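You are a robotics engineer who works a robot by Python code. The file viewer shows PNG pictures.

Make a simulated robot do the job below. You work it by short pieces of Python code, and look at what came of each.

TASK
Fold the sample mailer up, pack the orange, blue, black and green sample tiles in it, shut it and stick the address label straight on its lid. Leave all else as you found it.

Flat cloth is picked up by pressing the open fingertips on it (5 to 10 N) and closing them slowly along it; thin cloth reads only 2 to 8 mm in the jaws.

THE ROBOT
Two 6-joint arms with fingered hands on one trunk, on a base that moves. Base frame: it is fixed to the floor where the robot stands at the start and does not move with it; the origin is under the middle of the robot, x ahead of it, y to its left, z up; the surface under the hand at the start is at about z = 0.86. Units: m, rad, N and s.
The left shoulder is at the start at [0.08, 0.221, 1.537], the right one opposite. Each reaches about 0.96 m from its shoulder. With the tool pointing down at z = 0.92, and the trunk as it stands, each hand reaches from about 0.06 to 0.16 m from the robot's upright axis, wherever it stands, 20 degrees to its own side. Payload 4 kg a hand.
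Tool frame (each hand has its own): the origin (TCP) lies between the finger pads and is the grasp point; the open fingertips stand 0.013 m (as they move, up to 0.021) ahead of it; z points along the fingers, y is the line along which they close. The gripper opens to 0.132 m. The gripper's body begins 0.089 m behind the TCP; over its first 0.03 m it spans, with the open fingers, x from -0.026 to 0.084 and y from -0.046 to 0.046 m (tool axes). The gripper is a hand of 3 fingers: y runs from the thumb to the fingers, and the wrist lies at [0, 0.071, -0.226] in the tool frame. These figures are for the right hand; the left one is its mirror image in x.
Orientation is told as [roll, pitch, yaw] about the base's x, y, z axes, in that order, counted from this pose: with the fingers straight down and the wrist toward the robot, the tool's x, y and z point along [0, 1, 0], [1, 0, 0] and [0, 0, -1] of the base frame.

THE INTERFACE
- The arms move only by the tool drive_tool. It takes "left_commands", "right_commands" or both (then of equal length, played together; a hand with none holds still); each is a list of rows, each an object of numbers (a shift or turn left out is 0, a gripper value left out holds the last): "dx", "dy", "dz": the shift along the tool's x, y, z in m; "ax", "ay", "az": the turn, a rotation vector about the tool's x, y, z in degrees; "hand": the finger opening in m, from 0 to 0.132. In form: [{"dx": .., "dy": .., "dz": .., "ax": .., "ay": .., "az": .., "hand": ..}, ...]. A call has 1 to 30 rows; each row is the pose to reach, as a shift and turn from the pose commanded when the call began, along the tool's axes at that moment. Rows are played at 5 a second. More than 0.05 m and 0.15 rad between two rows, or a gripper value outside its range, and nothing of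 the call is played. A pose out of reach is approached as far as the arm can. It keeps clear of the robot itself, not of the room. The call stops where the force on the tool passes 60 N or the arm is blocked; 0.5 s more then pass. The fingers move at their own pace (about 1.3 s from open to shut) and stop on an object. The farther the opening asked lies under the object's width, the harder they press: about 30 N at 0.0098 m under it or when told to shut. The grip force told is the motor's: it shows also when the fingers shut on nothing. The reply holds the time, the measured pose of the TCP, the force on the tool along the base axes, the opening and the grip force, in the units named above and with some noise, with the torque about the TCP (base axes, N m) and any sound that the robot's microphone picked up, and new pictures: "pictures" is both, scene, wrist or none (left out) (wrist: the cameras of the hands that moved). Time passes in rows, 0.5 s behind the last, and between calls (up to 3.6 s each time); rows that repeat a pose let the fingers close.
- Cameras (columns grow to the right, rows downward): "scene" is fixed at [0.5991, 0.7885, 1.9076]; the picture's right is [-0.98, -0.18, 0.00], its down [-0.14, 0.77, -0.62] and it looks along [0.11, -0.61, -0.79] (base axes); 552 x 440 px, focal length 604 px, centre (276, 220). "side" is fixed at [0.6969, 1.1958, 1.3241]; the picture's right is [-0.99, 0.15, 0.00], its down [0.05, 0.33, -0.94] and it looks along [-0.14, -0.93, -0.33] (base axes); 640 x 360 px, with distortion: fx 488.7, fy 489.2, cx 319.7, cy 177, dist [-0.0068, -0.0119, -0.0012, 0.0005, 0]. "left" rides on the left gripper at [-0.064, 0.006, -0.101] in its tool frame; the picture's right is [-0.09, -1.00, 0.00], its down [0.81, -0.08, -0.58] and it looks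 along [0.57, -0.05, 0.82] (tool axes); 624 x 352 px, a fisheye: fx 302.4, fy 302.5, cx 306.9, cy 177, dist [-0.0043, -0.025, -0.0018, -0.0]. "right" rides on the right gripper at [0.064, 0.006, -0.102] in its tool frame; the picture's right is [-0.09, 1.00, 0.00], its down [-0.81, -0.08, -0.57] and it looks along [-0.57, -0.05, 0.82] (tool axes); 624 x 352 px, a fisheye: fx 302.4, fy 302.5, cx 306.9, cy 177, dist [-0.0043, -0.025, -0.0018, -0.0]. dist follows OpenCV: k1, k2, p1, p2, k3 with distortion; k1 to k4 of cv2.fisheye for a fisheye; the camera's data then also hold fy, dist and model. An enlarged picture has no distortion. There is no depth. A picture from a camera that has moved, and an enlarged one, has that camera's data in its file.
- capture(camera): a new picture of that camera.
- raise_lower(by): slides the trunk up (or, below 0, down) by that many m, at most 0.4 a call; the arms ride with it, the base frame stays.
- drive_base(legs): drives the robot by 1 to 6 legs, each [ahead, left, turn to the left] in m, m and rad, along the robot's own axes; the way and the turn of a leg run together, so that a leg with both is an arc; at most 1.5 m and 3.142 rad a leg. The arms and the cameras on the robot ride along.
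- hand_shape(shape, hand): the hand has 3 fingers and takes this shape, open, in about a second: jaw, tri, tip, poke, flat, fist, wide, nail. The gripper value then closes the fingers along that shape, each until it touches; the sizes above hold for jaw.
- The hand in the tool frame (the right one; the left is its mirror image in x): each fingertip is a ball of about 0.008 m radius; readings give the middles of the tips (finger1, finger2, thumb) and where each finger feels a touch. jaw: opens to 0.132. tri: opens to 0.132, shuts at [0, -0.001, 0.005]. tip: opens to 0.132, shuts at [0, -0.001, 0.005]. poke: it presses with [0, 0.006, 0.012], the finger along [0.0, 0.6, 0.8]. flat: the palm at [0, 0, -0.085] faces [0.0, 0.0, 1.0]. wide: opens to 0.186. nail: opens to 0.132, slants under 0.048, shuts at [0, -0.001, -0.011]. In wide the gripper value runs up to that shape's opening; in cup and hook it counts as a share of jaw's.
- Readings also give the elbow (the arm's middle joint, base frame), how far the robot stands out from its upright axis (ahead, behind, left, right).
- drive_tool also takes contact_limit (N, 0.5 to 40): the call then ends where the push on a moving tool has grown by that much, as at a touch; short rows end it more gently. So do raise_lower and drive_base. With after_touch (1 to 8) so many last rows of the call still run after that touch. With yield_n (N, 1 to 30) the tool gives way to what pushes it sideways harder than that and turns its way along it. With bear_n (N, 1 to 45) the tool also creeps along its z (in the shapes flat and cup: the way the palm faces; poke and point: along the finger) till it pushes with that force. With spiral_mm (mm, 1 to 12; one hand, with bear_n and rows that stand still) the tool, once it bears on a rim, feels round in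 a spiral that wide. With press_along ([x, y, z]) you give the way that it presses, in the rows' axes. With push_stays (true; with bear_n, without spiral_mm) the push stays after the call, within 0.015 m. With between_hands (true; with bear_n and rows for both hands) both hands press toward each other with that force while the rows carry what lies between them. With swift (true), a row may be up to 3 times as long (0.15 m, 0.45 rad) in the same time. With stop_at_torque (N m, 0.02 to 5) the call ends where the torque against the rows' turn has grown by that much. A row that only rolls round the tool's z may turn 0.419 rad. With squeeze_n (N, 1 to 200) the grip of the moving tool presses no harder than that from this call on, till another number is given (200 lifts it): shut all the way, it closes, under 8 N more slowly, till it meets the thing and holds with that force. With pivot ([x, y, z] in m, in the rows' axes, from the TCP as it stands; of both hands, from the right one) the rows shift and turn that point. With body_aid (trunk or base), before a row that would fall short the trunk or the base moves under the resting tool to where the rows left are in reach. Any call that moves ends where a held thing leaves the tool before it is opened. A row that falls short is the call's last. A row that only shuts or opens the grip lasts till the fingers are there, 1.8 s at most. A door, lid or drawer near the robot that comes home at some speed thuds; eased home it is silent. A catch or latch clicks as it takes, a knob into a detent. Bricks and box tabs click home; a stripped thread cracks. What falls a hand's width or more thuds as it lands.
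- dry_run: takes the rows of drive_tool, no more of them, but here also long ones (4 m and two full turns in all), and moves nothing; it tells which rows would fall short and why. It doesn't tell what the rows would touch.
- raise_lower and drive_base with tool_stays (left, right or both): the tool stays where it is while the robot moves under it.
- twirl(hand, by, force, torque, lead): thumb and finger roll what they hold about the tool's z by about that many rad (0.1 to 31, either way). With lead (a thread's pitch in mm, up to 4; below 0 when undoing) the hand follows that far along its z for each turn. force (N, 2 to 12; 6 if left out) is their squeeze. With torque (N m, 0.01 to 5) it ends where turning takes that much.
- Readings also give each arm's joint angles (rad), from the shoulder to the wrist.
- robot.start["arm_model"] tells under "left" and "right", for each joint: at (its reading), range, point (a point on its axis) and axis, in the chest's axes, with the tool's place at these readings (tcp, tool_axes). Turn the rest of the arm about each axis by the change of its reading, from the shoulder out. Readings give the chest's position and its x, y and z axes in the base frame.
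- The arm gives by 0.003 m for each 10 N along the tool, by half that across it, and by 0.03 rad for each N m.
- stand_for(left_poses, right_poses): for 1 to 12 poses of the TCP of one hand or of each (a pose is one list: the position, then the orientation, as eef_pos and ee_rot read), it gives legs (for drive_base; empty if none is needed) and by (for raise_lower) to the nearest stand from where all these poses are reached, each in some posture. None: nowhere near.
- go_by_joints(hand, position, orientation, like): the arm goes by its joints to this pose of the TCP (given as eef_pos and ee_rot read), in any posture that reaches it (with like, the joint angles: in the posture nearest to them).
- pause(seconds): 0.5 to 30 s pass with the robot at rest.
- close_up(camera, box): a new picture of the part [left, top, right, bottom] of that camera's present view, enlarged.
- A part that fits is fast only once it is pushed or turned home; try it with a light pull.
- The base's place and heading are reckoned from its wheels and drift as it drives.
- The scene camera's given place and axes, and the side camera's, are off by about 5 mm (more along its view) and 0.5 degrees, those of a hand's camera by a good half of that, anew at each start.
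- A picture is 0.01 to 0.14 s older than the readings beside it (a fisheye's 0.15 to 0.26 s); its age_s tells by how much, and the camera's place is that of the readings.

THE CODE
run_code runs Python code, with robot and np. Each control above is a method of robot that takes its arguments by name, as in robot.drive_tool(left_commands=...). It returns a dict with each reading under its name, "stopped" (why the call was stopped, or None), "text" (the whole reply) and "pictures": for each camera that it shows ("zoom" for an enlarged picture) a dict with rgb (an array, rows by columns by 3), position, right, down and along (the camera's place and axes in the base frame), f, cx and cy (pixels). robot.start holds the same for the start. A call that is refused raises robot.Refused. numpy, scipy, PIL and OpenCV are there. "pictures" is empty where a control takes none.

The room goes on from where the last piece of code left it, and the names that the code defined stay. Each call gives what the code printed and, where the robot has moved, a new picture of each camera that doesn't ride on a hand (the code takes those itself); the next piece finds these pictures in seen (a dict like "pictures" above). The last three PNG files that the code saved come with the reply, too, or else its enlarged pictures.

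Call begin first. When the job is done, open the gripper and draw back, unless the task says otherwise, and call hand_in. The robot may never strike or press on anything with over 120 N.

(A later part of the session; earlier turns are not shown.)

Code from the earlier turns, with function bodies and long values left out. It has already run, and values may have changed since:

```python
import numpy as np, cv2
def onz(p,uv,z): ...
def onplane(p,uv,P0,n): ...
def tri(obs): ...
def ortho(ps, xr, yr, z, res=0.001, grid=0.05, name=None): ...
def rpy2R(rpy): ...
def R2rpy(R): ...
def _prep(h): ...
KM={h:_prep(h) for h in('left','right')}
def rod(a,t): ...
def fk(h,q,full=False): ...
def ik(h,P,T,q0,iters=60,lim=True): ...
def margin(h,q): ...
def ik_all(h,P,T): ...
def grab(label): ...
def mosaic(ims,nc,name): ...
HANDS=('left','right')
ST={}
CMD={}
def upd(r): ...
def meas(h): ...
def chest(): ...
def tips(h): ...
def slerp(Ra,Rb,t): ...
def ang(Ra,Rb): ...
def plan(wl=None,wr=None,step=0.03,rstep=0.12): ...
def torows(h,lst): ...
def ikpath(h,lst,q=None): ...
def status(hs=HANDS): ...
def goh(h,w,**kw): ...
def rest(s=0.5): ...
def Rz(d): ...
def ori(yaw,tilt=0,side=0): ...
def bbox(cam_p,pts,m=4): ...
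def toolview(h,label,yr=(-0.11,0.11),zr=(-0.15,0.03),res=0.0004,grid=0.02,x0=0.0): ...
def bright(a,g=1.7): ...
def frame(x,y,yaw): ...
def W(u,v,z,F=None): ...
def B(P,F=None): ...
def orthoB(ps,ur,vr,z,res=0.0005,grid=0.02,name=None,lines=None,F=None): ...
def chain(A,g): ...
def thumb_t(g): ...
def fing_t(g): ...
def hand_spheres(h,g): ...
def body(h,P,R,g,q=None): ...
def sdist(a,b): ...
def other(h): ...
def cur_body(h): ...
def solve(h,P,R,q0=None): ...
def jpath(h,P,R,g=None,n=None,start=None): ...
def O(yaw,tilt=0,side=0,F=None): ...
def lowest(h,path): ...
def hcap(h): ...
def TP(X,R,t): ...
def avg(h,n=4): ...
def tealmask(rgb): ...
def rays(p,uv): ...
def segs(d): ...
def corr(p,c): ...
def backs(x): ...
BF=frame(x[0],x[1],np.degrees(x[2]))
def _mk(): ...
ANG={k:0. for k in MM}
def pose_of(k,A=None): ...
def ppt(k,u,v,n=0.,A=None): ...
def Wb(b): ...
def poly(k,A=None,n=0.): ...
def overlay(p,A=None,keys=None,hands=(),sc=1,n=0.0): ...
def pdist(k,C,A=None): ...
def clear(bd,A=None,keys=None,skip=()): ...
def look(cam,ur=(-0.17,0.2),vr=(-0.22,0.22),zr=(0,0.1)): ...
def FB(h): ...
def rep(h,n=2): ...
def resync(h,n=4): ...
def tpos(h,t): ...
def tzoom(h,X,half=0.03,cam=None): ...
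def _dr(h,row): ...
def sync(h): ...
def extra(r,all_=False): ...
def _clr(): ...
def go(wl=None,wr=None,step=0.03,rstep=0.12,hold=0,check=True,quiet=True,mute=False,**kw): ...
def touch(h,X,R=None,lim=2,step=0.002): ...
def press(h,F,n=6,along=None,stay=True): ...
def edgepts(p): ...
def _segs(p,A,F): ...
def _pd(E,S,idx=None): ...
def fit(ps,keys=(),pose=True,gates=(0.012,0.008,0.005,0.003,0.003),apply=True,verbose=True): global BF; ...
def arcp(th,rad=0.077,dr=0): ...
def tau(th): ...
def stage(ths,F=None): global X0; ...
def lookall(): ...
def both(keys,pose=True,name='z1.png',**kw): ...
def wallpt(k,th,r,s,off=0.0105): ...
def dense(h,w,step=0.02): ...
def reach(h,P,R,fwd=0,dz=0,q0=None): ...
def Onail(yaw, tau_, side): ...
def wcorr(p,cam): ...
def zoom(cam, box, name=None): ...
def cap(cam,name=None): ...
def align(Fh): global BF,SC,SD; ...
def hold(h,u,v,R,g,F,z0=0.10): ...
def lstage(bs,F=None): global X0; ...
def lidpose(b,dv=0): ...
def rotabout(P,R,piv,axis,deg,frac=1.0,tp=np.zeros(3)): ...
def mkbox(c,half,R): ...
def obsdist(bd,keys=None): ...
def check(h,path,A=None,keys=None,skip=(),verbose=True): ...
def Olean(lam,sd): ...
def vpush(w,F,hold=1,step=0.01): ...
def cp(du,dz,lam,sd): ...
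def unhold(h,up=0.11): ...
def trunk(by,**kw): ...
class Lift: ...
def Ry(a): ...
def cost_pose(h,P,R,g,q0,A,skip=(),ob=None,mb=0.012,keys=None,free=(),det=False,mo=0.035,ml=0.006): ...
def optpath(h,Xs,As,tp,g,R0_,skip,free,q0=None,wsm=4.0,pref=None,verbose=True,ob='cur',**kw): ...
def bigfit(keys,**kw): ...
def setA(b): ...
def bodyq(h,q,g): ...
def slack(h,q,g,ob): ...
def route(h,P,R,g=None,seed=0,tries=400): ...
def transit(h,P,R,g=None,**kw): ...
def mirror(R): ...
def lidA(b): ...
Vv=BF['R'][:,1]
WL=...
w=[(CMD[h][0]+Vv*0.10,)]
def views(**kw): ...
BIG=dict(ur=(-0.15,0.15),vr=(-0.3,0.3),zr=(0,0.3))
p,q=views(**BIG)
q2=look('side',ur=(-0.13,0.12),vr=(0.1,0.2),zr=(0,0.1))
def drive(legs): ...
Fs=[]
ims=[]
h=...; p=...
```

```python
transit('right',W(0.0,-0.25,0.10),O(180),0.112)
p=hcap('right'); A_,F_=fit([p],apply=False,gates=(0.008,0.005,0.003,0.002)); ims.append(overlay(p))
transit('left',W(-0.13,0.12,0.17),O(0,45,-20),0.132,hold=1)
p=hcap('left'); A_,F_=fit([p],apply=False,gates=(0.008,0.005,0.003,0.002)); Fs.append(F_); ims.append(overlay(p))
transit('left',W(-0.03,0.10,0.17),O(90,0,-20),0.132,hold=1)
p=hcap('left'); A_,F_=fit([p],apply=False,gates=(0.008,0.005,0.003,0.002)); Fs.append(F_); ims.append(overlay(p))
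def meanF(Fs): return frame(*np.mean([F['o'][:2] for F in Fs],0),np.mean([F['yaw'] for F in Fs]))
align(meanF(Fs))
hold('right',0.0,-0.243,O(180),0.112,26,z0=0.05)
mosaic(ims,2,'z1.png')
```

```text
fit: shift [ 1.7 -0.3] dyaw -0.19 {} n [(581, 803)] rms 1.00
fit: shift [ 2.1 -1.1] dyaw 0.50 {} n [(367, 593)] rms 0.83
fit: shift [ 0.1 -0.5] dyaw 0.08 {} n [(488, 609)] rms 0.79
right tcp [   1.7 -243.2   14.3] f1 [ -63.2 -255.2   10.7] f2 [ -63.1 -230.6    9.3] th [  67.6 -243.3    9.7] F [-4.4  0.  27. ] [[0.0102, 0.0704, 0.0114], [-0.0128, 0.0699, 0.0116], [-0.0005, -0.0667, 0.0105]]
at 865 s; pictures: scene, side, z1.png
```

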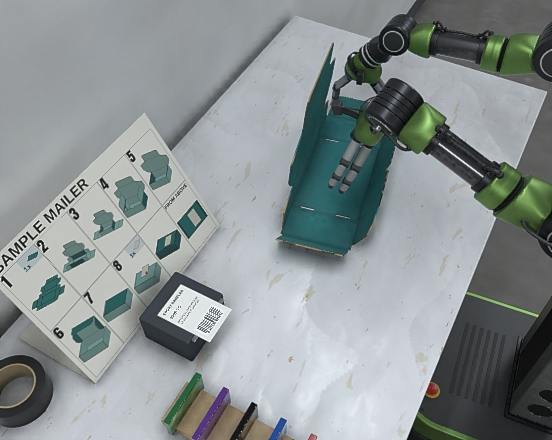

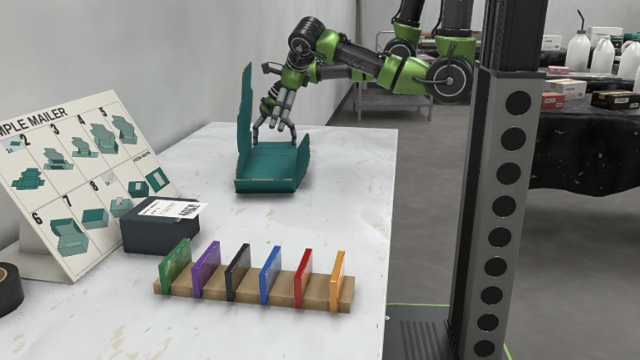

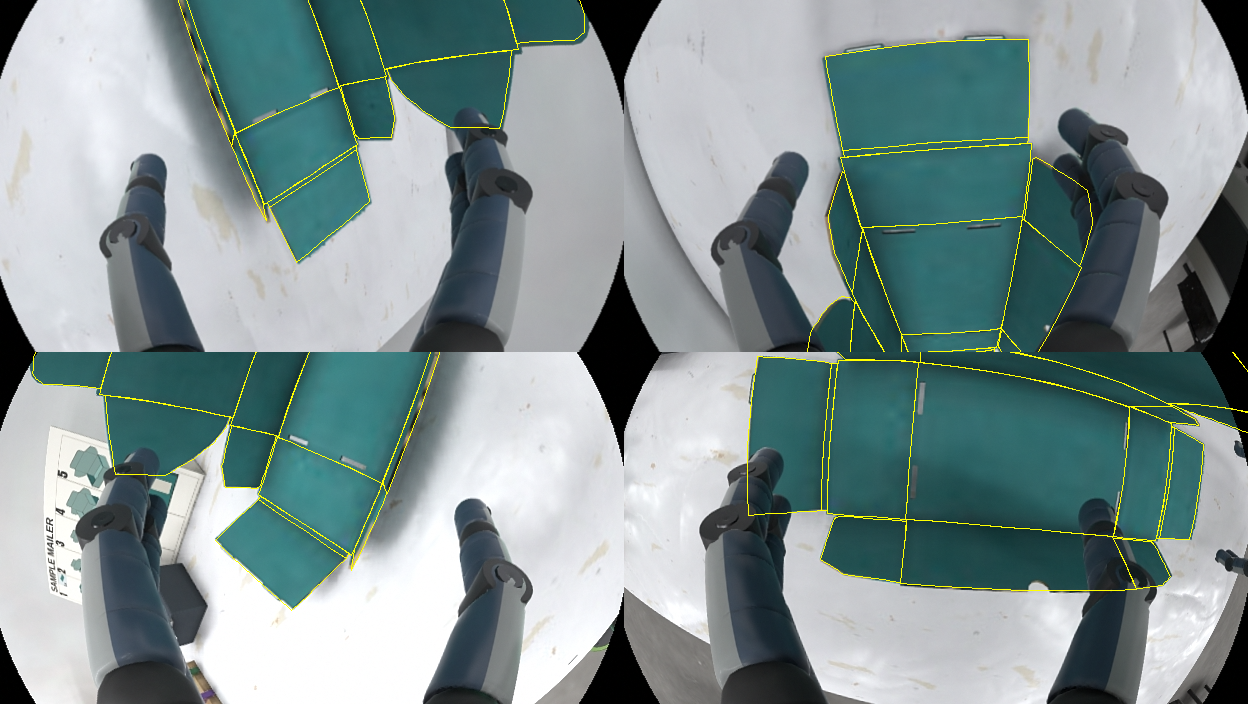

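```python
h='left'; g=0.06; tf=fing_t(g); R=O(-10,60)
def bp(b,off=0.0105): A=dict(ANG); A['back']=b; A['lid']=np.interp(b,[75,92],[-1.5,1]); return (TP(Wb(ppt('lid',0.20,0.02,off,A)),R,tf),R)
transit(h,bp(104)[0],R,g)
def backto(b):
    w=[bp(x) for x in np.arange(96,b-0.1,-(96-b)/4)]; A=dict(ANG); A['back']=b; check(h,[w[-1]+(g,)],A)
    goh(h,w,step=0.006,hold=2); rep(h,1); goh(h,[bp(104)],step=0.01,hold=2)
backto(74)
ANG['back']=88; p,q=views(**BIG); fit([p,q],['back','lid','tuck'],gates=(0.015,0.01,0.005,0.003,0.002)); mosaic([overlay(p,sc=1.5),overlay(q,sc=1.5)],2,'z1.png')
```

```text
left ik err 0.0000 margin 0.77 | other arm 0.148 cam wrist | box (-0.0031, 'lid', 'ftip') | obs (0.2343, 'board', 'ftip') | low 0.049
left tcp [80.2 23.4 94.7] f1 [101.2   7.9 124.9] f2 [105.8  30.7 124.4] th [65.  26.3 58.6] F [-0.4 -0.   0. ] [None, [0.0156, 0.0389, 0.0147], None]
fit: shift [-0.1 -0.5] dyaw 0.14 {'back': 79.3, 'lid': 12.1, 'tuck': 4.1} n [(305, 601), (164, 515)] rms 0.93
at 876 s; pictures: scene, side, z1.png
```

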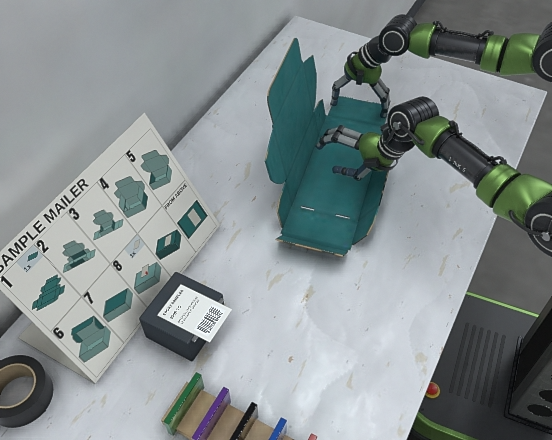

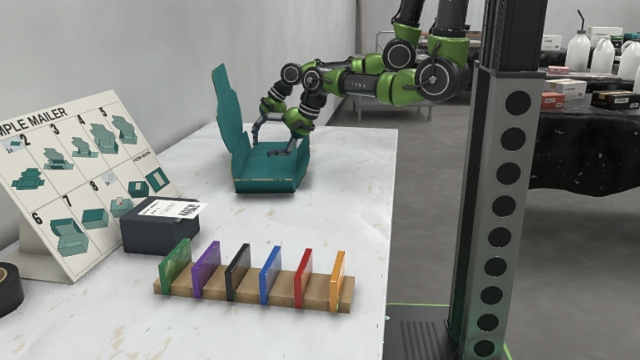

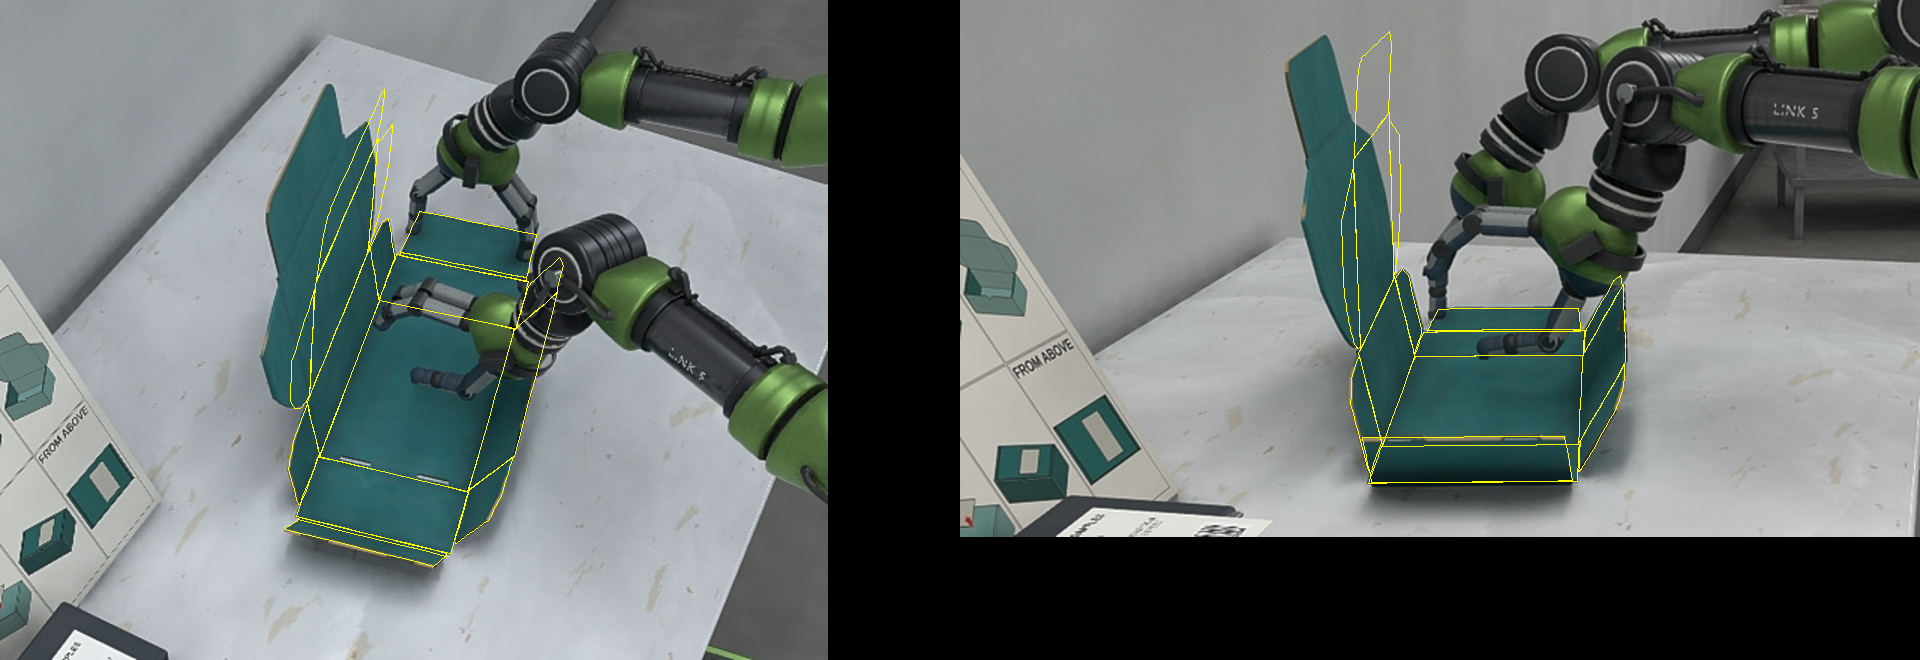

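```python
ANG.update(back=78,lid=0,tuck=3); p,q=views(**BIG); fit([p,q],['back','lid','tuck'],gates=(0.012,0.008,0.005,0.003,0.002)); rest(20); p,q=views(**BIG); fit([p,q],['back','lid','tuck'],gates=(0.008,0.005,0.003,0.002)); mosaic([overlay(p,sc=1.5),overlay(q,sc=1.5)],2,'z1.png')
```

```text
fit: shift [-0. -0.] dyaw -0.12 {'back': 78.6, 'lid': -1.2, 'tuck': 3.6} n [(487, 591), (293, 512)] rms 0.90
fit: shift [-0. -0.] dyaw -0.02 {'back': 78.2, 'lid': -0.4, 'tuck': 3.0} n [(476, 596), (298, 526)] rms 0.88
at 896 s; pictures: scene, side, z1.png
```

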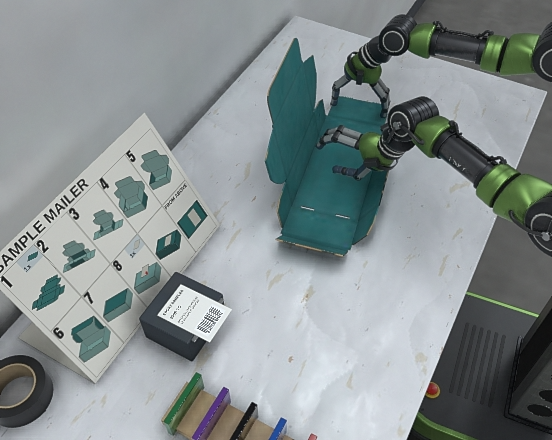

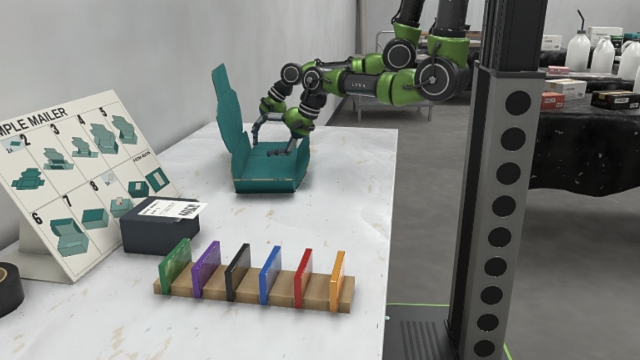

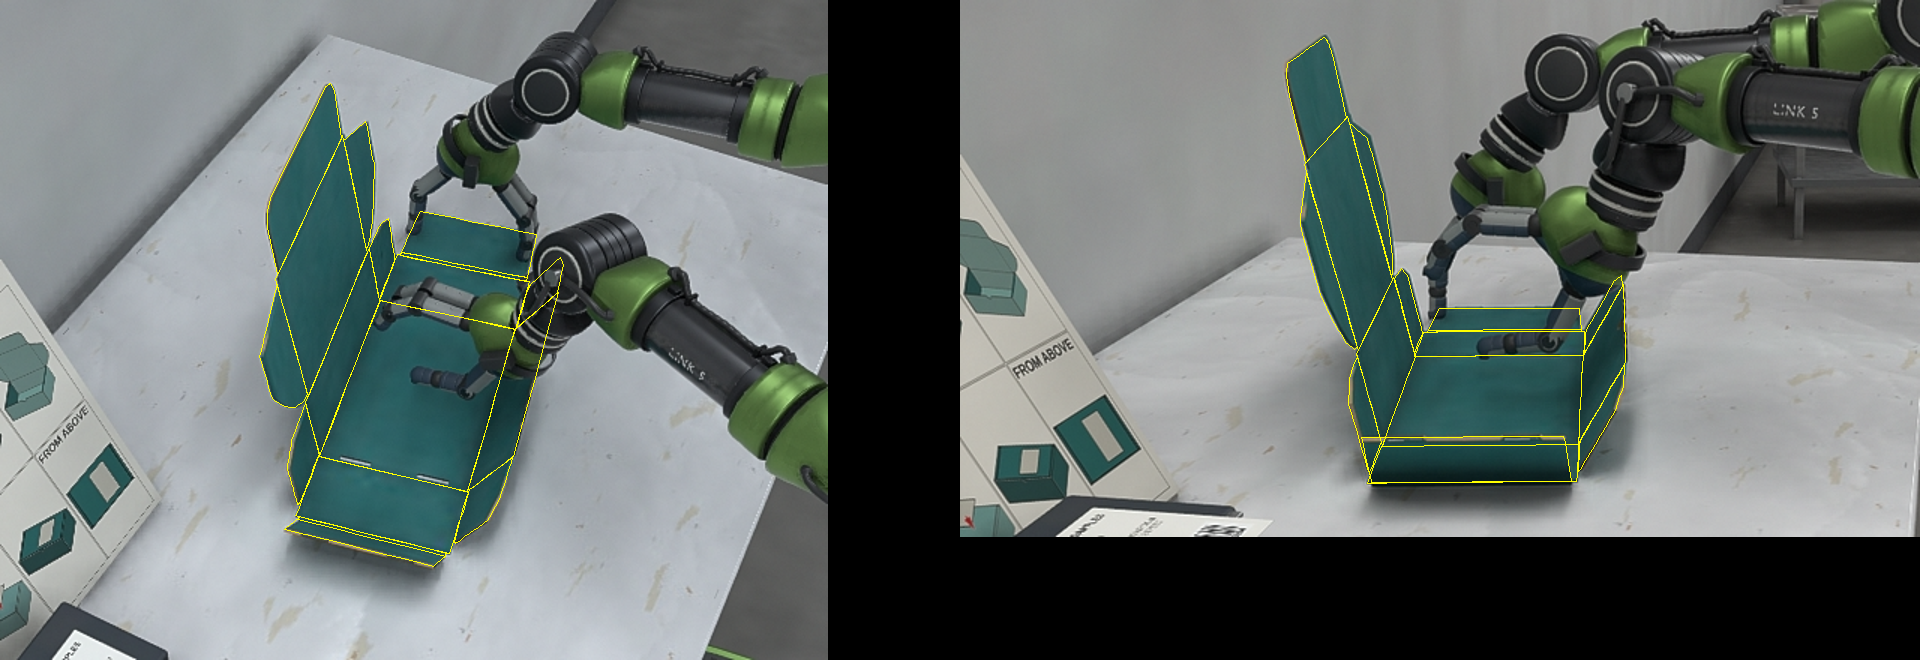

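```python
h='left'; t=thumb_t(0.132); Vv=BF['R'][:,1]
goh(h,[(CMD[h][0]+BF['R']@np.array([-0.05,0.02,0.04]),)])
def lidB(b,l=1.5): A=dict(ANG); A['back']=b; A['lid']=l; return A
RB=WL[2][1]
def tp_(b,l=1.5): return (TP(Wb(ppt('tuck',0.335,0.076,-0.014,lidB(b,l))),RB,t),RB)
print(reach(h,*tp_(72)),reach(h,*tp_(95)))
transit(h,tp_(73,0)[0]+Vv*0.07,RB,0.132)
w=[tp_(73,0)]; check(h,dense(h,w)); goh(h,w,step=0.01)
def nudge(b):
    check(h,[tp_(b)+(0.132,)],lidB(b))
    goh(h,[tp_(x) for x in np.linspace(78,b,5)],step=0.008,hold=2); rep(h,1); goh(h,[tp_(76,0)],step=0.008,hold=2)
    best=None
    p,q=views(**BIG)
    for b0 in (80,85,89):
        ANG.update(back=b0,lid=0,tuck=3); A,F=fit([p,q],['back','lid'],pose=False,gates=(0.008,0.005,0.003,0.002),apply=False)
    return p,q
p,q=nudge(89)
```

```text
0.76 0.7
left ik err 0.0000 margin 0.66 | other arm 0.323 ttip wrist | box (0.0195, 'tuck', 't1') | obs (0.1368, 'disp', 'wrist') | low 0.202
left ik err 0.0000 margin 0.71 | other arm 0.282 ttip wrist | box (-0.0037, 'tuck', 't1') | obs (0.1905, 'disp', 'wrist') | low 0.217
left tcp [ 50.5 102.6 320. ] f1 [  2.3 117.8 375.8] f2 [ 22.7 124.9 385.8] th [ 90.1  74.7 262.3] F [-0.2  0.1 -0.2] 
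fit: shift [0. 0.] dyaw 0.00 {'back': 84.5, 'lid': -5.3} n [(170, 501), (227, 674)] rms 0.91
fit: shift [0. 0.] dyaw 0.00 {'back': 86.9, 'lid': -0.2} n [(196, 501), (260, 674)] rms 0.91
fit: shift [0. 0.] dyaw 0.00 {'back': 91.0, 'lid': -0.3} n [(238, 501), (332, 674)] rms 0.80
at 913 s; pictures: scene, side, 1754_zoom.png, 1755_zoom.png
```

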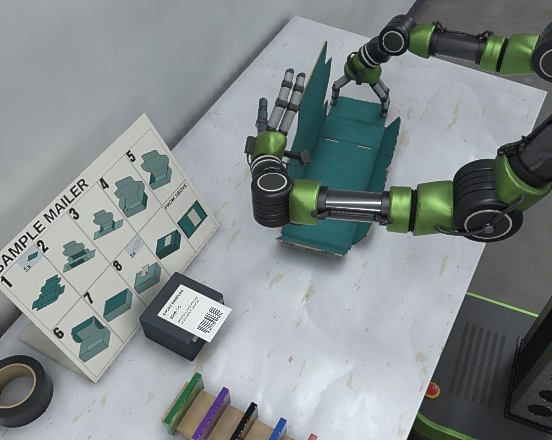

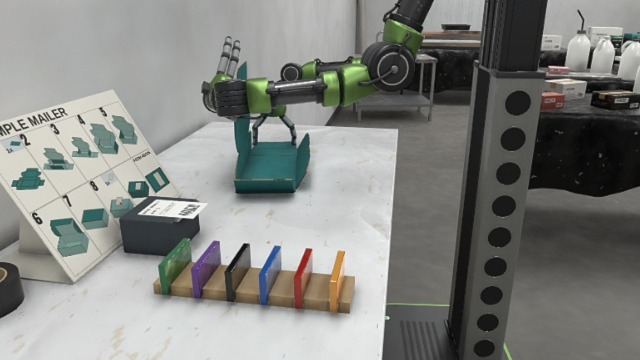

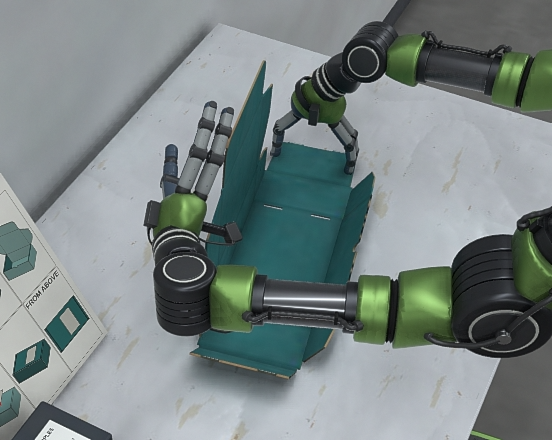

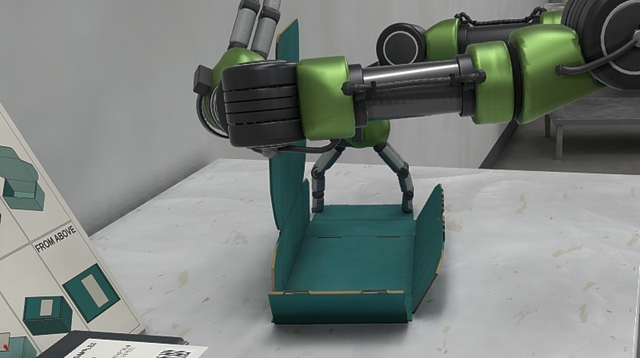

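```python
ANG.update(back=91,lid=0,tuck=3)
RB2=WL[0][1]
def tq_(b,dv=0): return (TP(Wb(ppt('tuck',0.345,0.085+dv,0.0105,lidB(b,0))),RB,t),RB)
w=[(CMD[h][0]+Vv*0.055,),tq_(97,0.05),tq_(97),]; check(h,dense(h,w)); check(h,[tq_(85.5)+(0.132,)],lidB(85.5,0),skip=('ttip',))
goh(h,w,step=0.015); goh(h,[tq_(85.5)],step=0.005,hold=2); rep(h,1); goh(h,[tq_(95),tq_(95,0.07)],step=0.015)
ANG['back']=86
transit(h,W(-0.26,0.06,0.11),O(180,-14),0.132)
p,q=views(**BIG); fit([p,q],['back','lid','tuck'],gates=(0.012,0.008,0.005,0.003,0.002)); mosaic([overlay(p,sc=1.5),overlay(q,sc=1.5)],2,'z1.png')
```

```text
left ik err 0.0000 margin 0.53 | other arm 0.268 ttip wrist | box (0.0215, 'tuck', 'ttip') | obs (0.143, 'disp', 'wrist') | low 0.206
left ik err 0.0000 margin 0.68 | other arm 0.289 ttip wrist | box (0.0023, 'tuck', 't2') | obs (0.1962, 'disp', 'wrist') | low 0.226
left tcp [ 46.8 113.  327.8] f1 [ -1.5 128.2 383.5] f2 [ 18.8 135.3 393.6] th [ 86.4  85.1 270.2] F [ 0.5 -0.3 -0. ] 
fit: shift [0.2 0. ] dyaw 0.04 {'back': 85.7, 'lid': -1.3, 'tuck': 3.9} n [(518, 642), (290, 513)] rms 0.89
at 930 s; pictures: scene, side, z1.png
```

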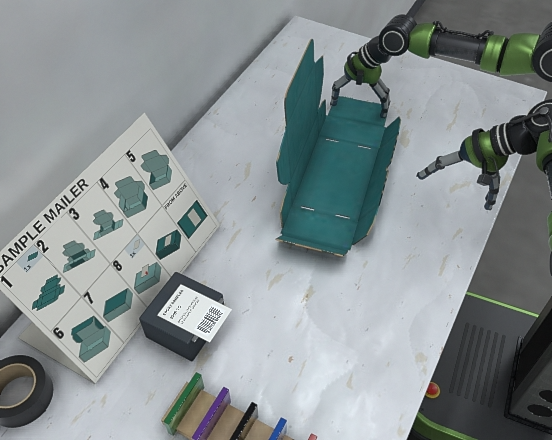

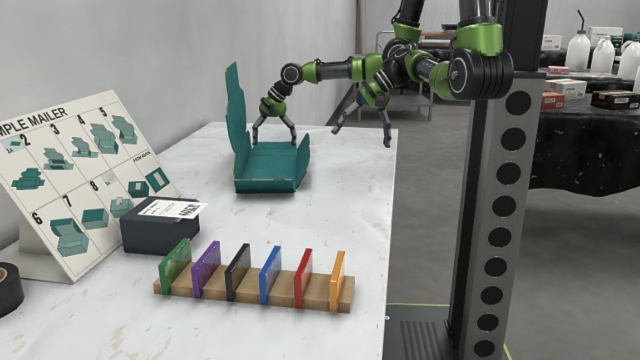

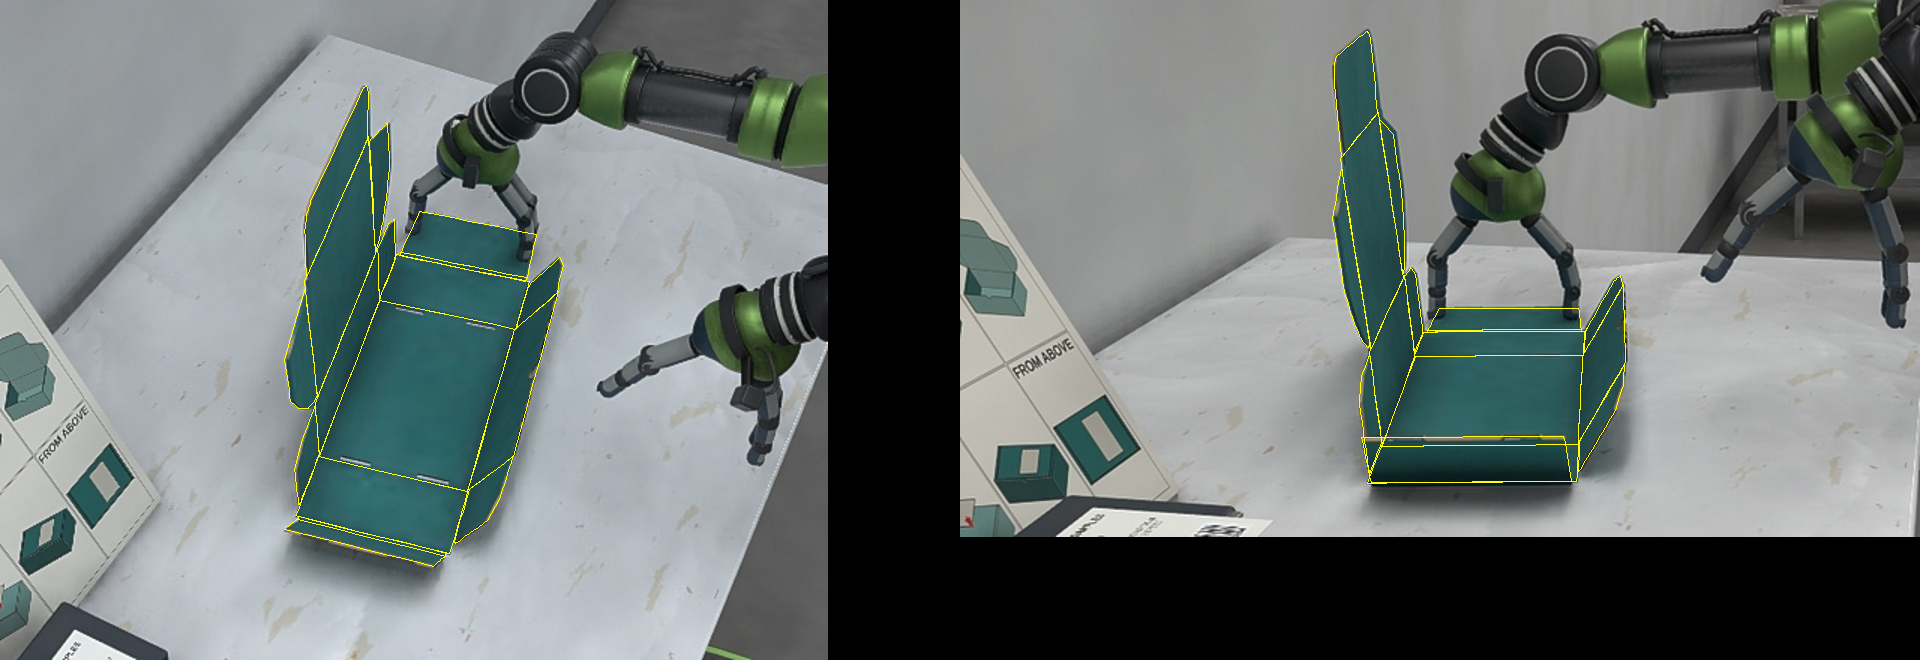

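```python
h='left'; R=O(180,-14); V0=-0.035
def fw(th): return (TP(Wb(wallpt('front',th,0.06,V0)),R,t),R)
def fitang(keys,guesses,ps=None,pose=False,**kw):
    ps=ps or views(**(kw or BIG)); best=None
    for gs in guesses:
        ANG.update(zip(keys,np.atleast_1d(gs))); A,F=fit(ps,keys,pose=pose,gates=(0.008,0.005,0.003,0.002),apply=False,verbose=False)
        sc=0
        for p in ps:
            e=edgepts(p); e=e[::max(1,len(e)//600)]; d,_=_pd(e,_segs(p,A,F)); sc+=np.exp(-(d*np.linalg.norm(p['position']-W(0,0,0.04))/p['f']/0.0015)**2).sum()
        if best is None or sc>best[0]: best=(sc,A)
    ANG.update(best[1]); print({k:round(ANG[k],1) for k in keys}); return ps
w=[fw(50)]; check(h,dense(h,w)); goh(h,w)
w=[fw(th) for th in (60,70,80,90,100,110)]; check(h,[w[-1]+(0.132,)],keys=['back','lid','floor'])
goh(h,w,step=0.006,hold=3,contact_limit=10); rep(h,1); fitang(['front'],[108,113])
goh(h,[fw(th) for th in (100,90,80,70,60)],step=0.008,hold=1); ps=fitang(['front'],[72,78,84,90])
mosaic([overlay(p) for p in ps],2,'z1.png')
```

```text
left ik err 0.0000 margin 0.52 | other arm 0.058 wrist fore | box (0.0107, 'front', 't2') | obs (0.3973, 'rack', 'fore') | low -0.004
left ik err 0.0000 margin 0.87 | other arm 0.056 wrist fore | box (0.0505, 'floor', 'ttip') | obs (0.3765, 'board', 'ttip') | low 0.016
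left tcp [-141.   -35.6   46.4] f1 [-211.7  -24.2   24. ] f2 [-211.4  -47.9   23.9] th [-66.9 -35.4  60. ] F [-3.4  0.2 -0. ] [None, None, [0.0027, -0.0847, 0.0099]]
{'front': np.float64(111.6)}
{'front': np.float64(76.2)}
at 938 s; pictures: scene, side, z1.png
```

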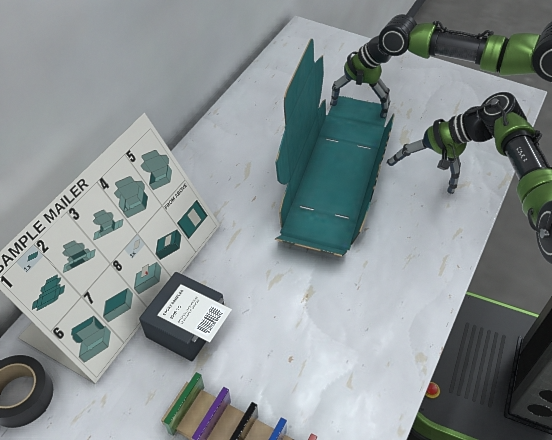

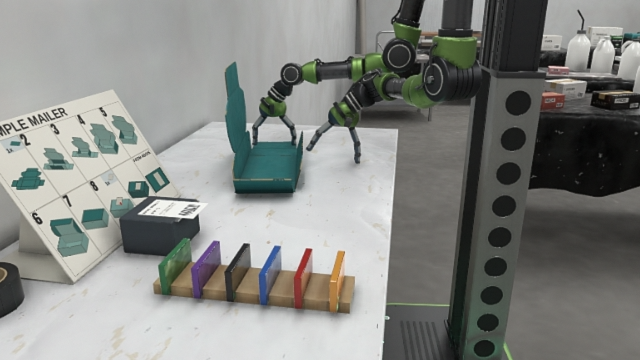

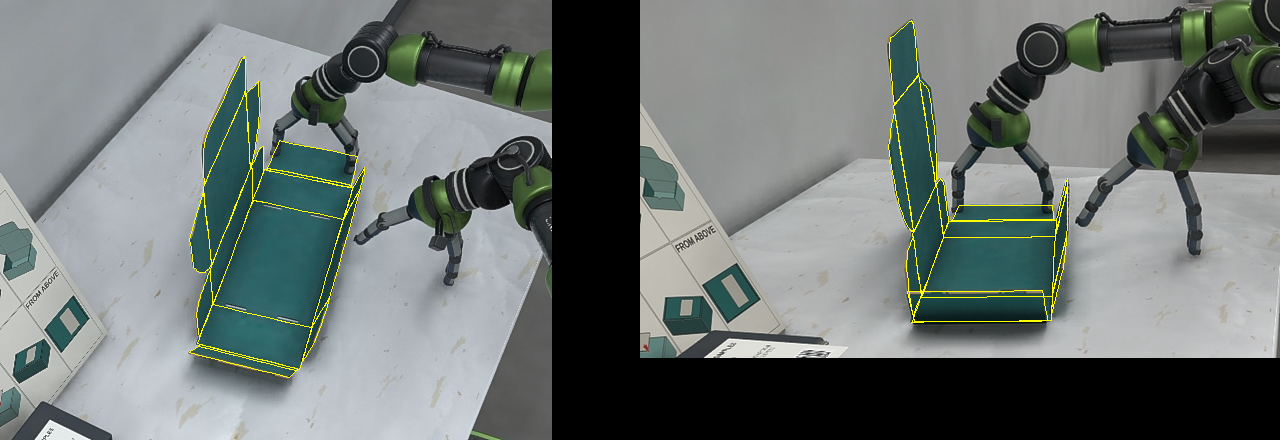

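```python
import inspect
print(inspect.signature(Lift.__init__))
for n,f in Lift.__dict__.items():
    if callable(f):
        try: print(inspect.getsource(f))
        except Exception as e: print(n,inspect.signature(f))
print(V0, np.round(R,2)); status()
print({h:(np.round(B(CMD[h][0]),4),CMD[h][2]) for h in HANDS})
p,q=views(**BIG); mosaic([overlay(p,hands=HANDS),overlay(q,hands=HANDS),p['rgb'],q['rgb']],2,'z1.png')
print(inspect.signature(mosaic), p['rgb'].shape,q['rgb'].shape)
```

```text
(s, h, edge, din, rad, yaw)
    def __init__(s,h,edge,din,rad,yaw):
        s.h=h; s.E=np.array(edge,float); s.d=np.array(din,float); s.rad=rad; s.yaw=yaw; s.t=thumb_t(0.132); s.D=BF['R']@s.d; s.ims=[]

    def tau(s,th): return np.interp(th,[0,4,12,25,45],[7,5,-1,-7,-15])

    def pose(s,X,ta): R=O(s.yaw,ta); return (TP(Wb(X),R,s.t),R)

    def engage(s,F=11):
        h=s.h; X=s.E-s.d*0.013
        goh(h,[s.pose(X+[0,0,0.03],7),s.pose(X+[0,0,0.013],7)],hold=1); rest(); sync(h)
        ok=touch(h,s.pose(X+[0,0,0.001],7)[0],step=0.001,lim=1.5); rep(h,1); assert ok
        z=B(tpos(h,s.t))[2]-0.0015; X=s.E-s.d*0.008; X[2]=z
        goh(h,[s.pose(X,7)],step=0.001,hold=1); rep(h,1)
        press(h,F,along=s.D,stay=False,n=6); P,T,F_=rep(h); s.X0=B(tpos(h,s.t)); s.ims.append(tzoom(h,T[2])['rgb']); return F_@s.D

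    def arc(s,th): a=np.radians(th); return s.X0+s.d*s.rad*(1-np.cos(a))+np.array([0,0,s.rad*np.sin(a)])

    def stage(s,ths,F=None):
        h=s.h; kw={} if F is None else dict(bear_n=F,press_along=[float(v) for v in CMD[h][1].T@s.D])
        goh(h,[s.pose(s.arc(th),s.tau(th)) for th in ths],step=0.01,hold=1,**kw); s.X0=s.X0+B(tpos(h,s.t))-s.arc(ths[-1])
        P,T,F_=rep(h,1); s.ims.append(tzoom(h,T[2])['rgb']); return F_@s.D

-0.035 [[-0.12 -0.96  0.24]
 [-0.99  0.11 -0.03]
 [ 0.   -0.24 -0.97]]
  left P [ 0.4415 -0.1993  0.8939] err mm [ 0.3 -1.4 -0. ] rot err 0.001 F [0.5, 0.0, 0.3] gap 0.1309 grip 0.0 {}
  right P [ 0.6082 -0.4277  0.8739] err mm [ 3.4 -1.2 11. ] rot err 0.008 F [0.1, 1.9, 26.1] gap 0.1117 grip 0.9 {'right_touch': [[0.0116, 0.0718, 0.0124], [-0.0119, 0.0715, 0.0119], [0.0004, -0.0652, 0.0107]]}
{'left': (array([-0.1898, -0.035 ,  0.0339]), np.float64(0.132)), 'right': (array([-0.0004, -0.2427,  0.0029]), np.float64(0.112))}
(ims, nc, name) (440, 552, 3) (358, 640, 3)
at 938 s; pictures: z1.png
```

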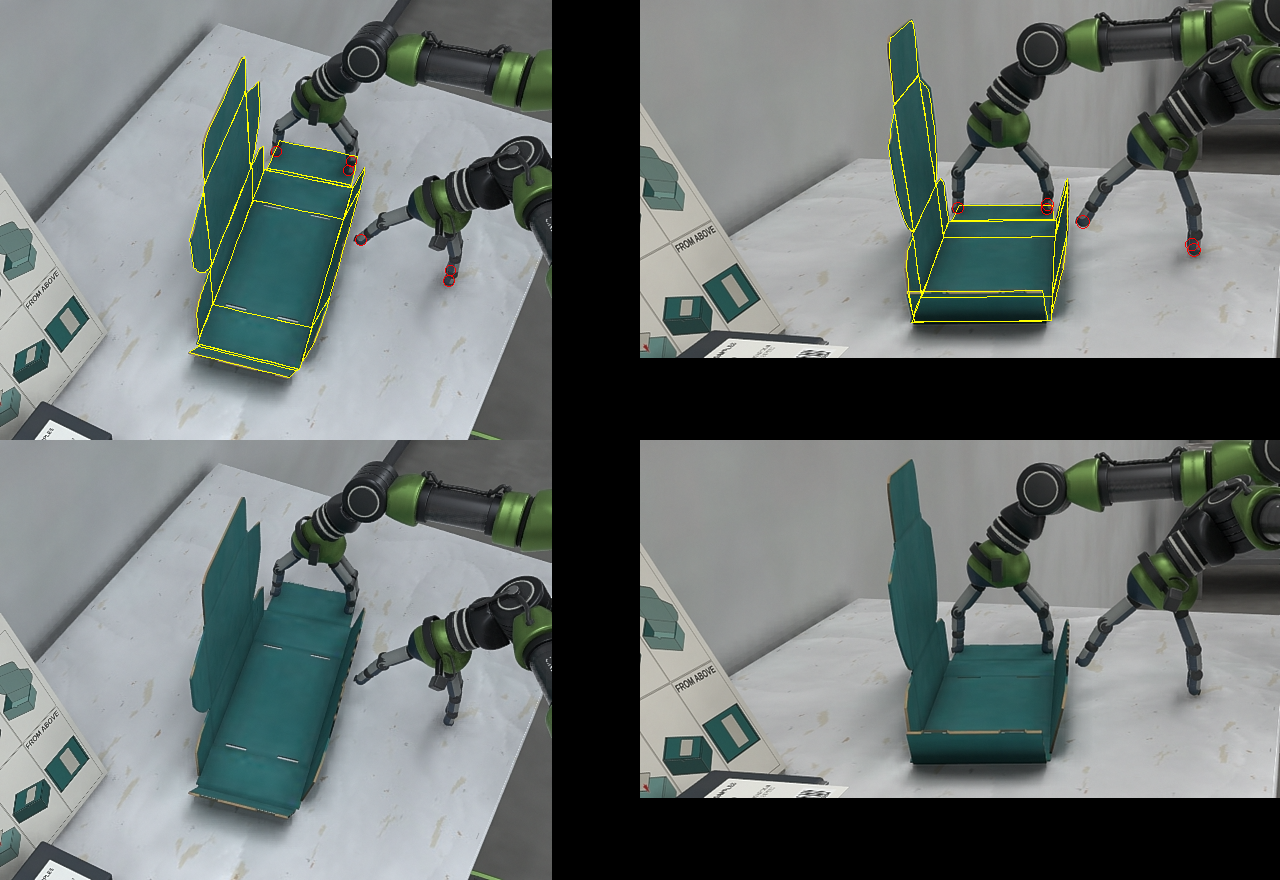

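```python
RF=R.copy()
def fw(th): return (TP(Wb(wallpt('front',th,0.06,V0)),RF,thumb_t(0.132)),RF)
print(np.round(B(fw(60)[0]),4))
for th in (100,115,124):
    A=dict(ANG,front=th); check('left',[fw(th)+(0.132,)],A,skip=('ttip',))
goh('left',[fw(x) for x in (70,80,90,100,108,114,119,123)],step=0.006,hold=3,contact_limit=10); rep('left',1)
fitang(['front'],[122,126]);
goh('left',[fw(x) for x in (110,95,80,66)],step=0.008,hold=2)
ps=fitang(['front'],[84,88,92])
mosaic([overlay(ps[0],hands=HANDS),overlay(ps[1],hands=HANDS)],2,'z1.png')
```

```text
[-0.1898 -0.035   0.0339]
left ik err 0.0000 margin 0.84 | other arm 0.055 wrist fore | box (0.0052, 'front', 't2') | obs (0.3842, 'board', 'ttip') | low 0.017
left ik err 0.0000 margin 0.88 | other arm 0.057 wrist fore | box (0.0066, 'front', 't2') | obs (0.3727, 'board', 'ttip') | low 0.015
left ik err 0.0000 margin 0.90 | other arm 0.058 wrist fore | box (0.0073, 'front', 't2') | obs (0.366, 'board', 'ttip') | low 0.012
left tcp [-128.   -35.4   42.1] f1 [-198.6  -23.9   19.6] f2 [-198.3  -47.6   19.5] th [-53.9 -35.2  55.9] F [-3.8 -0.   0.3] [None, None, [0.0043, -0.0838, 0.0085]]
{'front': np.float64(127.5)}
{'front': np.float64(90.1)}
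at 944 s; pictures: scene, side, z1.png
```

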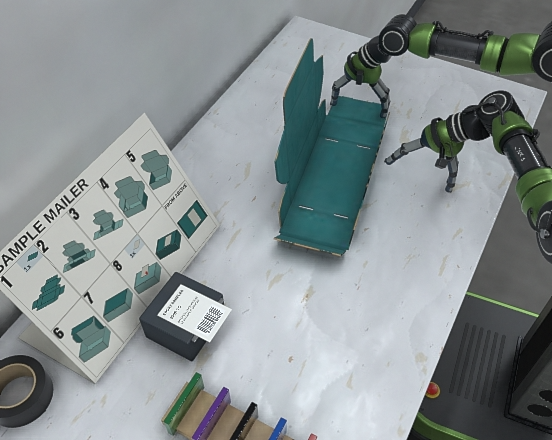

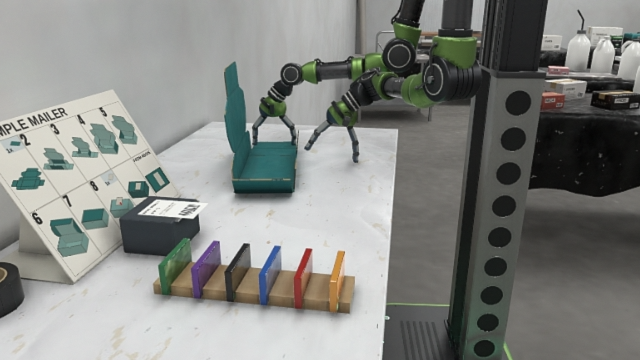

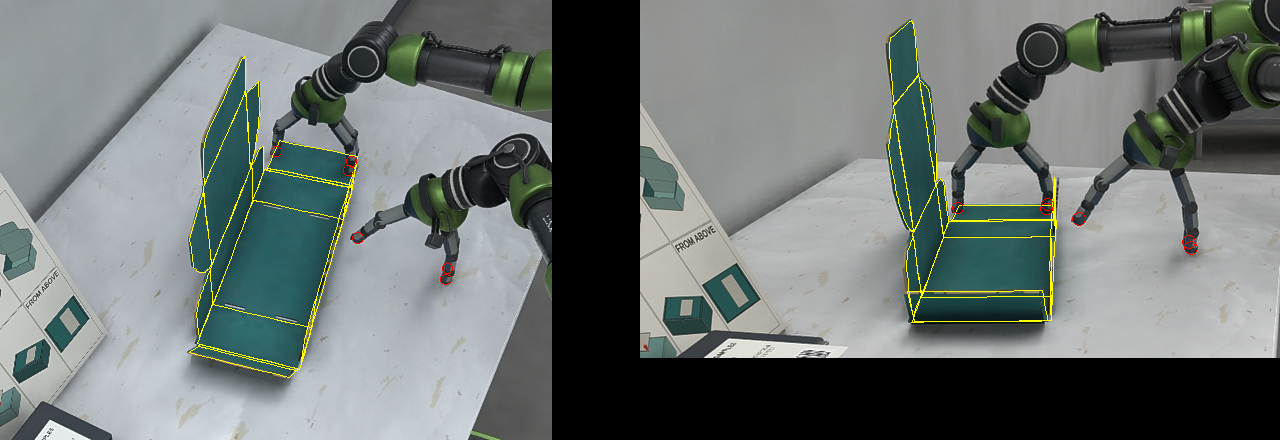

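```python
tt=thumb_t(0.132)
def earX(k,th,r=0.055,z=0.025):
    s=(0.077+z-0.0015)*(-1 if k[0]=='f' else 1)
    return Wb(wallpt(k,th,r,s))
ths=[-12,0,20,40,60,80,100,115,130]
Xs=[earX('feL',x) for x in ths]; As=[dict(ANG,feL=max(0,x)) for x in ths]
pe=optpath('left',Xs,As,tt,0.132,O(150,5,-5),('ttip','t2'),('feL',),pref=lambda i,R:O(np.interp(i,[0,8],[165,120]),5,0),wsm=2)
```

```text
0 [-0.099  0.17   0.025] turn 21 z [-0.02  0.08 -1.  ] (0.0, 0.25, (0.0058, 'feL', 't1', 0.0178), np.float64(0.017), (0.3006, 'disp', 'cam'), 0.262)
1 [-0.087  0.173  0.025] turn 18 z [ 0.14  0.28 -0.95] (0.0, 0.25, (-0.0007, 'feL', 't1', 0.0113), np.float64(0.006), (0.2904, 'board', 'ttip'), 0.248)
2 [-0.068  0.174  0.025] turn 39 z [ 0.06 -0.25 -0.97] (0.0, 0.24, (-0.0009, 'feL', 't1', 0.0111), np.float64(0.006), (0.2714, 'board', 'ttip'), 0.312)
3 [-0.05   0.167  0.025] turn 1 z [ 0.06 -0.25 -0.97] (0.0, 0.24, (-0.0006, 'feL', 't1', 0.0114), np.float64(0.006), (0.255, 'board', 'ttip'), 0.309)
4 [-0.035  0.155  0.025] turn 3 z [ 0.05 -0.29 -0.96] (0.0, 0.24, (-0.0005, 'feL', 't1', 0.0115), np.float64(0.008), (0.2439, 'board', 'ttip'), 0.309)
5 [-0.025  0.138  0.025] turn 86 z [-0.39  0.85 -0.35] (0.0, 0.33, (-0.0054, 'feL', 't2', -0.0069), np.float64(0.017), (0.2402, 'board', 'ttip'), 0.045)
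6 [-0.021  0.119  0.025] turn 77 z [-0.67 -0.28 -0.69] (0.0, 0.23, (-0.001, 'feL', 't1', 0.011), np.float64(0.017), (0.2101, 'board', 'palm'), 0.29)
7 [-0.023  0.105  0.025] turn 72 z [-0.04  0.71 -0.71] (0.0, 0.52, (-0.0114, 'feL', 't1', 0.0006), np.float64(0.017), (0.253, 'board', 'ttip'), 0.076)
8 [-0.028  0.091  0.025] turn 17 z [-0.03  0.79 -0.61] (0.0, 0.21, (-0.0121, 'feL', 't1', -0.0001), np.float64(0.017), (0.2645, 'board', 'ttip'), 0.065)
at 944 s; pictures: none, as the robot has not moved
```

```python
print(KM['left']['rng'].T, ST['left_joint angles'], ST['right_joint angles'])
def scan(h,Xs,As,tp,g,yaws,tilts,sides,free,skip=('ttip','t2'),top=10,Ofun=None,**kw):
    ob=cur_body(other(h)); out=[]; Ofun=Ofun or O
    for y in yaws:
        for ti in tilts:
            for si in sides:
                R_=Ofun(y,ti,si); q=solve(h,Xs[0]-R_@tp,R_)
                if q is None: continue
                cs=[]; ds=[]
                for X,A in zip(Xs,As):
                    c,q,d=cost_pose(h,X-R_@tp,R_,g,q,A,skip,ob,free=free,det=True,**kw); cs.append(c); ds.append(d)
                    if c>60: break
                i=int(np.argmax(cs)); out.append((round(max(cs),2),(y,ti,si),i,ds[i],np.round(q,1)))
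    out.sort(key=lambda o:o[0])
    for o in out[:top]: print(o)
    return out
import time; t0=time.time()
ths=[-10,0,45,90,130]
Xs=[earX('feL',x) for x in ths]; As=[dict(ANG,feL=max(0,x)) for x in ths]
o=scan('left',Xs,As,tt,0.132,range(-180,180,30),(5,15,30),(-15,0,15),('feL',),mb=0.008)
print(time.time()-t0)
```

```text
[[-1.8675 -1.1519  0.      0.0349 -2.8623 -2.0071 -3.002 ]
 [ 1.8675  2.1642  0.      2.5656  2.8623  2.0071  3.002 ]] [-1.1, -0.141, 0.0, 1.641, -0.927, -1.23, -1.738] [0.072, 0.086, 0.0, 1.398, 0.14, -0.803, 2.918]
(np.float64(2.13), (-150, 15, 15), 1, (0.0, 0.64, (-0.0046, 'feL', 't1', 0.0034), np.float64(0.017), (0.2904, 'board', 'ttip'), 0.291), array([-0.4, -0.1,  0. ,  1.7, -0.3, -1.2, -2. ]))
(np.float64(2.56), (-60, 30, 0), 4, (0.0, 0.24, (-0.005, 'feL', 't1', 0.003), np.float64(0.017), (0.2645, 'board', 'ttip'), 0.18), array([-0.3,  0.2,  0. ,  1.4, -0.1, -1.8, -0.6]))
(np.float64(3.21), (-120, 30, 15), 1, (0.0, 0.68, (-0.0057, 'feL', 't1', 0.0023), np.float64(0.017), (0.2764, 'disp', 'palm'), 0.269), array([-0.3, -0. ,  0. ,  1.7, -0.1, -1.4, -1.6]))
(np.float64(3.91), (-90, 30, 15), 4, (0.0, 0.51, (-0.0062, 'feL', 't1', 0.0018), np.float64(0.017), (0.2645, 'board', 'ttip'), 0.169), array([-0.4, -0. ,  0. ,  1.6, -0.3, -1.5, -1. ]))
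(np.float64(4.23), (120, 5, 0), 4, (0.0, 0.81, (-0.0065, 'feL', 't1', 0.0015), np.float64(0.017), (0.237, 'board', 'cam'), 0.279), array([-0.1, -0.1,  0. ,  1.7,  0.5, -1.2,  2.2]))
(np.float64(6.28), (-90, 30, 0), 1, (0.0, 0.29, (-0.0079, 'feL', 't1', 0.0001), np.float64(0.017), (0.2762, 'disp', 'palm'), 0.239), array([-0.3,  0.2,  0. ,  1.5, -0.2, -1.7, -1.2]))
(np.float64(6.3), (150, 5, 15), 1, (0.0, 0.52, (-0.0079, 'feL', 't1', 0.0001), np.float64(0.017), (0.2147, 'disp', 'cam'), 0.321), array([-0.1, -0.1,  0. ,  1.7,  0.5, -1.1,  2.8]))
(np.float64(7.47), (-150, 15, 0), 1, (0.0, 0.62, (-0.0086, 'feL', 't1', -0.0006), np.float64(0.017), (0.2904, 'board', 'ttip'), 0.239), array([-0.5,  0. ,  0. ,  1.6, -0.4, -1.4, -2. ]))
(np.float64(7.76), (-180, 15, 0), 1, (0.0, 0.22, (-0.0087, 'feL', 't1', -0.0007), np.float64(0.017), (0.2796, 'disp', 'cam'), 0.272), array([-0.4, -0. ,  0. ,  1.7, -0.2, -1.2, -2.6]))
(np.float64(8.25), (120, 15, 0), 3, (0.0, 0.66, (-0.0087, 'feL', 't1', -0.0007), np.float64(0.017), (0.225, 'board', 'cam'), 0.295), array([-0.2, -0. ,  0. ,  1.6,  0.3, -1.3,  2.3]))
15.522371530532837
at 944 s; pictures: none, as the robot has not moved
```

```python
ths=[-14,0,20,40,60,80,100,115,130]
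Xs=[earX('feL',x) for x in ths]; As=[dict(ANG,feL=max(0,x)) for x in ths]
pr=lambda i,R:O(np.interp(i,[1,8],[-150,-130]),np.interp(i,[1,4,8],[10,20,32]),np.interp(i,[1,4,8],[15,18,5]))
pe=optpath('left',Xs,As,tt,0.132,pr(0,0),('ttip','t2'),('feL',),pref=pr,wsm=15,mb=0.007,q0=solve('left',Xs[0]-pr(0,0)@tt,pr(0,0)))
```

```text
0 [-0.1    0.169  0.025] turn 0 z [-0.03 -0.31 -0.95] (0.0, 0.62, (0.0116, 'feL', 't1', 0.0186), np.float64(0.017), (0.3039, 'board', 'ttip'), 0.27)
1 [-0.087  0.173  0.025] turn 2 z [ 0.01 -0.31 -0.95] (0.0, 0.64, (-0.0001, 'feL', 't1', 0.0069), np.float64(0.017), (0.2904, 'board', 'ttip'), 0.275)
2 [-0.068  0.174  0.025] turn 5 z [-0.05 -0.35 -0.94] (0.0, 0.68, (-0.0, 'feL', 't1', 0.007), np.float64(0.017), (0.2714, 'board', 'ttip'), 0.287)
3 [-0.05   0.167  0.025] turn 6 z [-0.08 -0.42 -0.9 ] (0.0, 0.72, (0.0016, 'feL', 't1', 0.0086), np.float64(0.017), (0.255, 'board', 'ttip'), 0.299)
4 [-0.035  0.155  0.025] turn 2 z [-0.08 -0.45 -0.89] (0.0, 0.77, (0.0025, 'feL', 'ttip', 0.001), np.float64(0.017), (0.2439, 'board', 'ttip'), 0.282)
5 [-0.025  0.138  0.025] turn 5 z [-0.14 -0.43 -0.89] (0.0, 0.74, (0.0024, 'feL', 't1', 0.0094), np.float64(0.017), (0.2401, 'board', 't2'), 0.256)
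6 [-0.021  0.119  0.025] turn 5 z [-0.19 -0.43 -0.88] (0.0, 0.64, (0.0018, 'feL', 't1', 0.0088), np.float64(0.017), (0.2438, 'board', 't1'), 0.23)
7 [-0.023  0.105  0.025] turn 4 z [-0.23 -0.45 -0.86] (0.0, 0.57, (0.0023, 'feL', 't1', 0.0093), np.float64(0.017), (0.2499, 'board', 't1'), 0.21)
8 [-0.028  0.091  0.025] turn 5 z [-0.28 -0.46 -0.84] (0.0, 0.5, (0.0025, 'feL', 'ttip', 0.001), np.float64(0.017), (0.259, 'board', 't1'), 0.192)
at 944 s; pictures: none, as the robot has not moved
```

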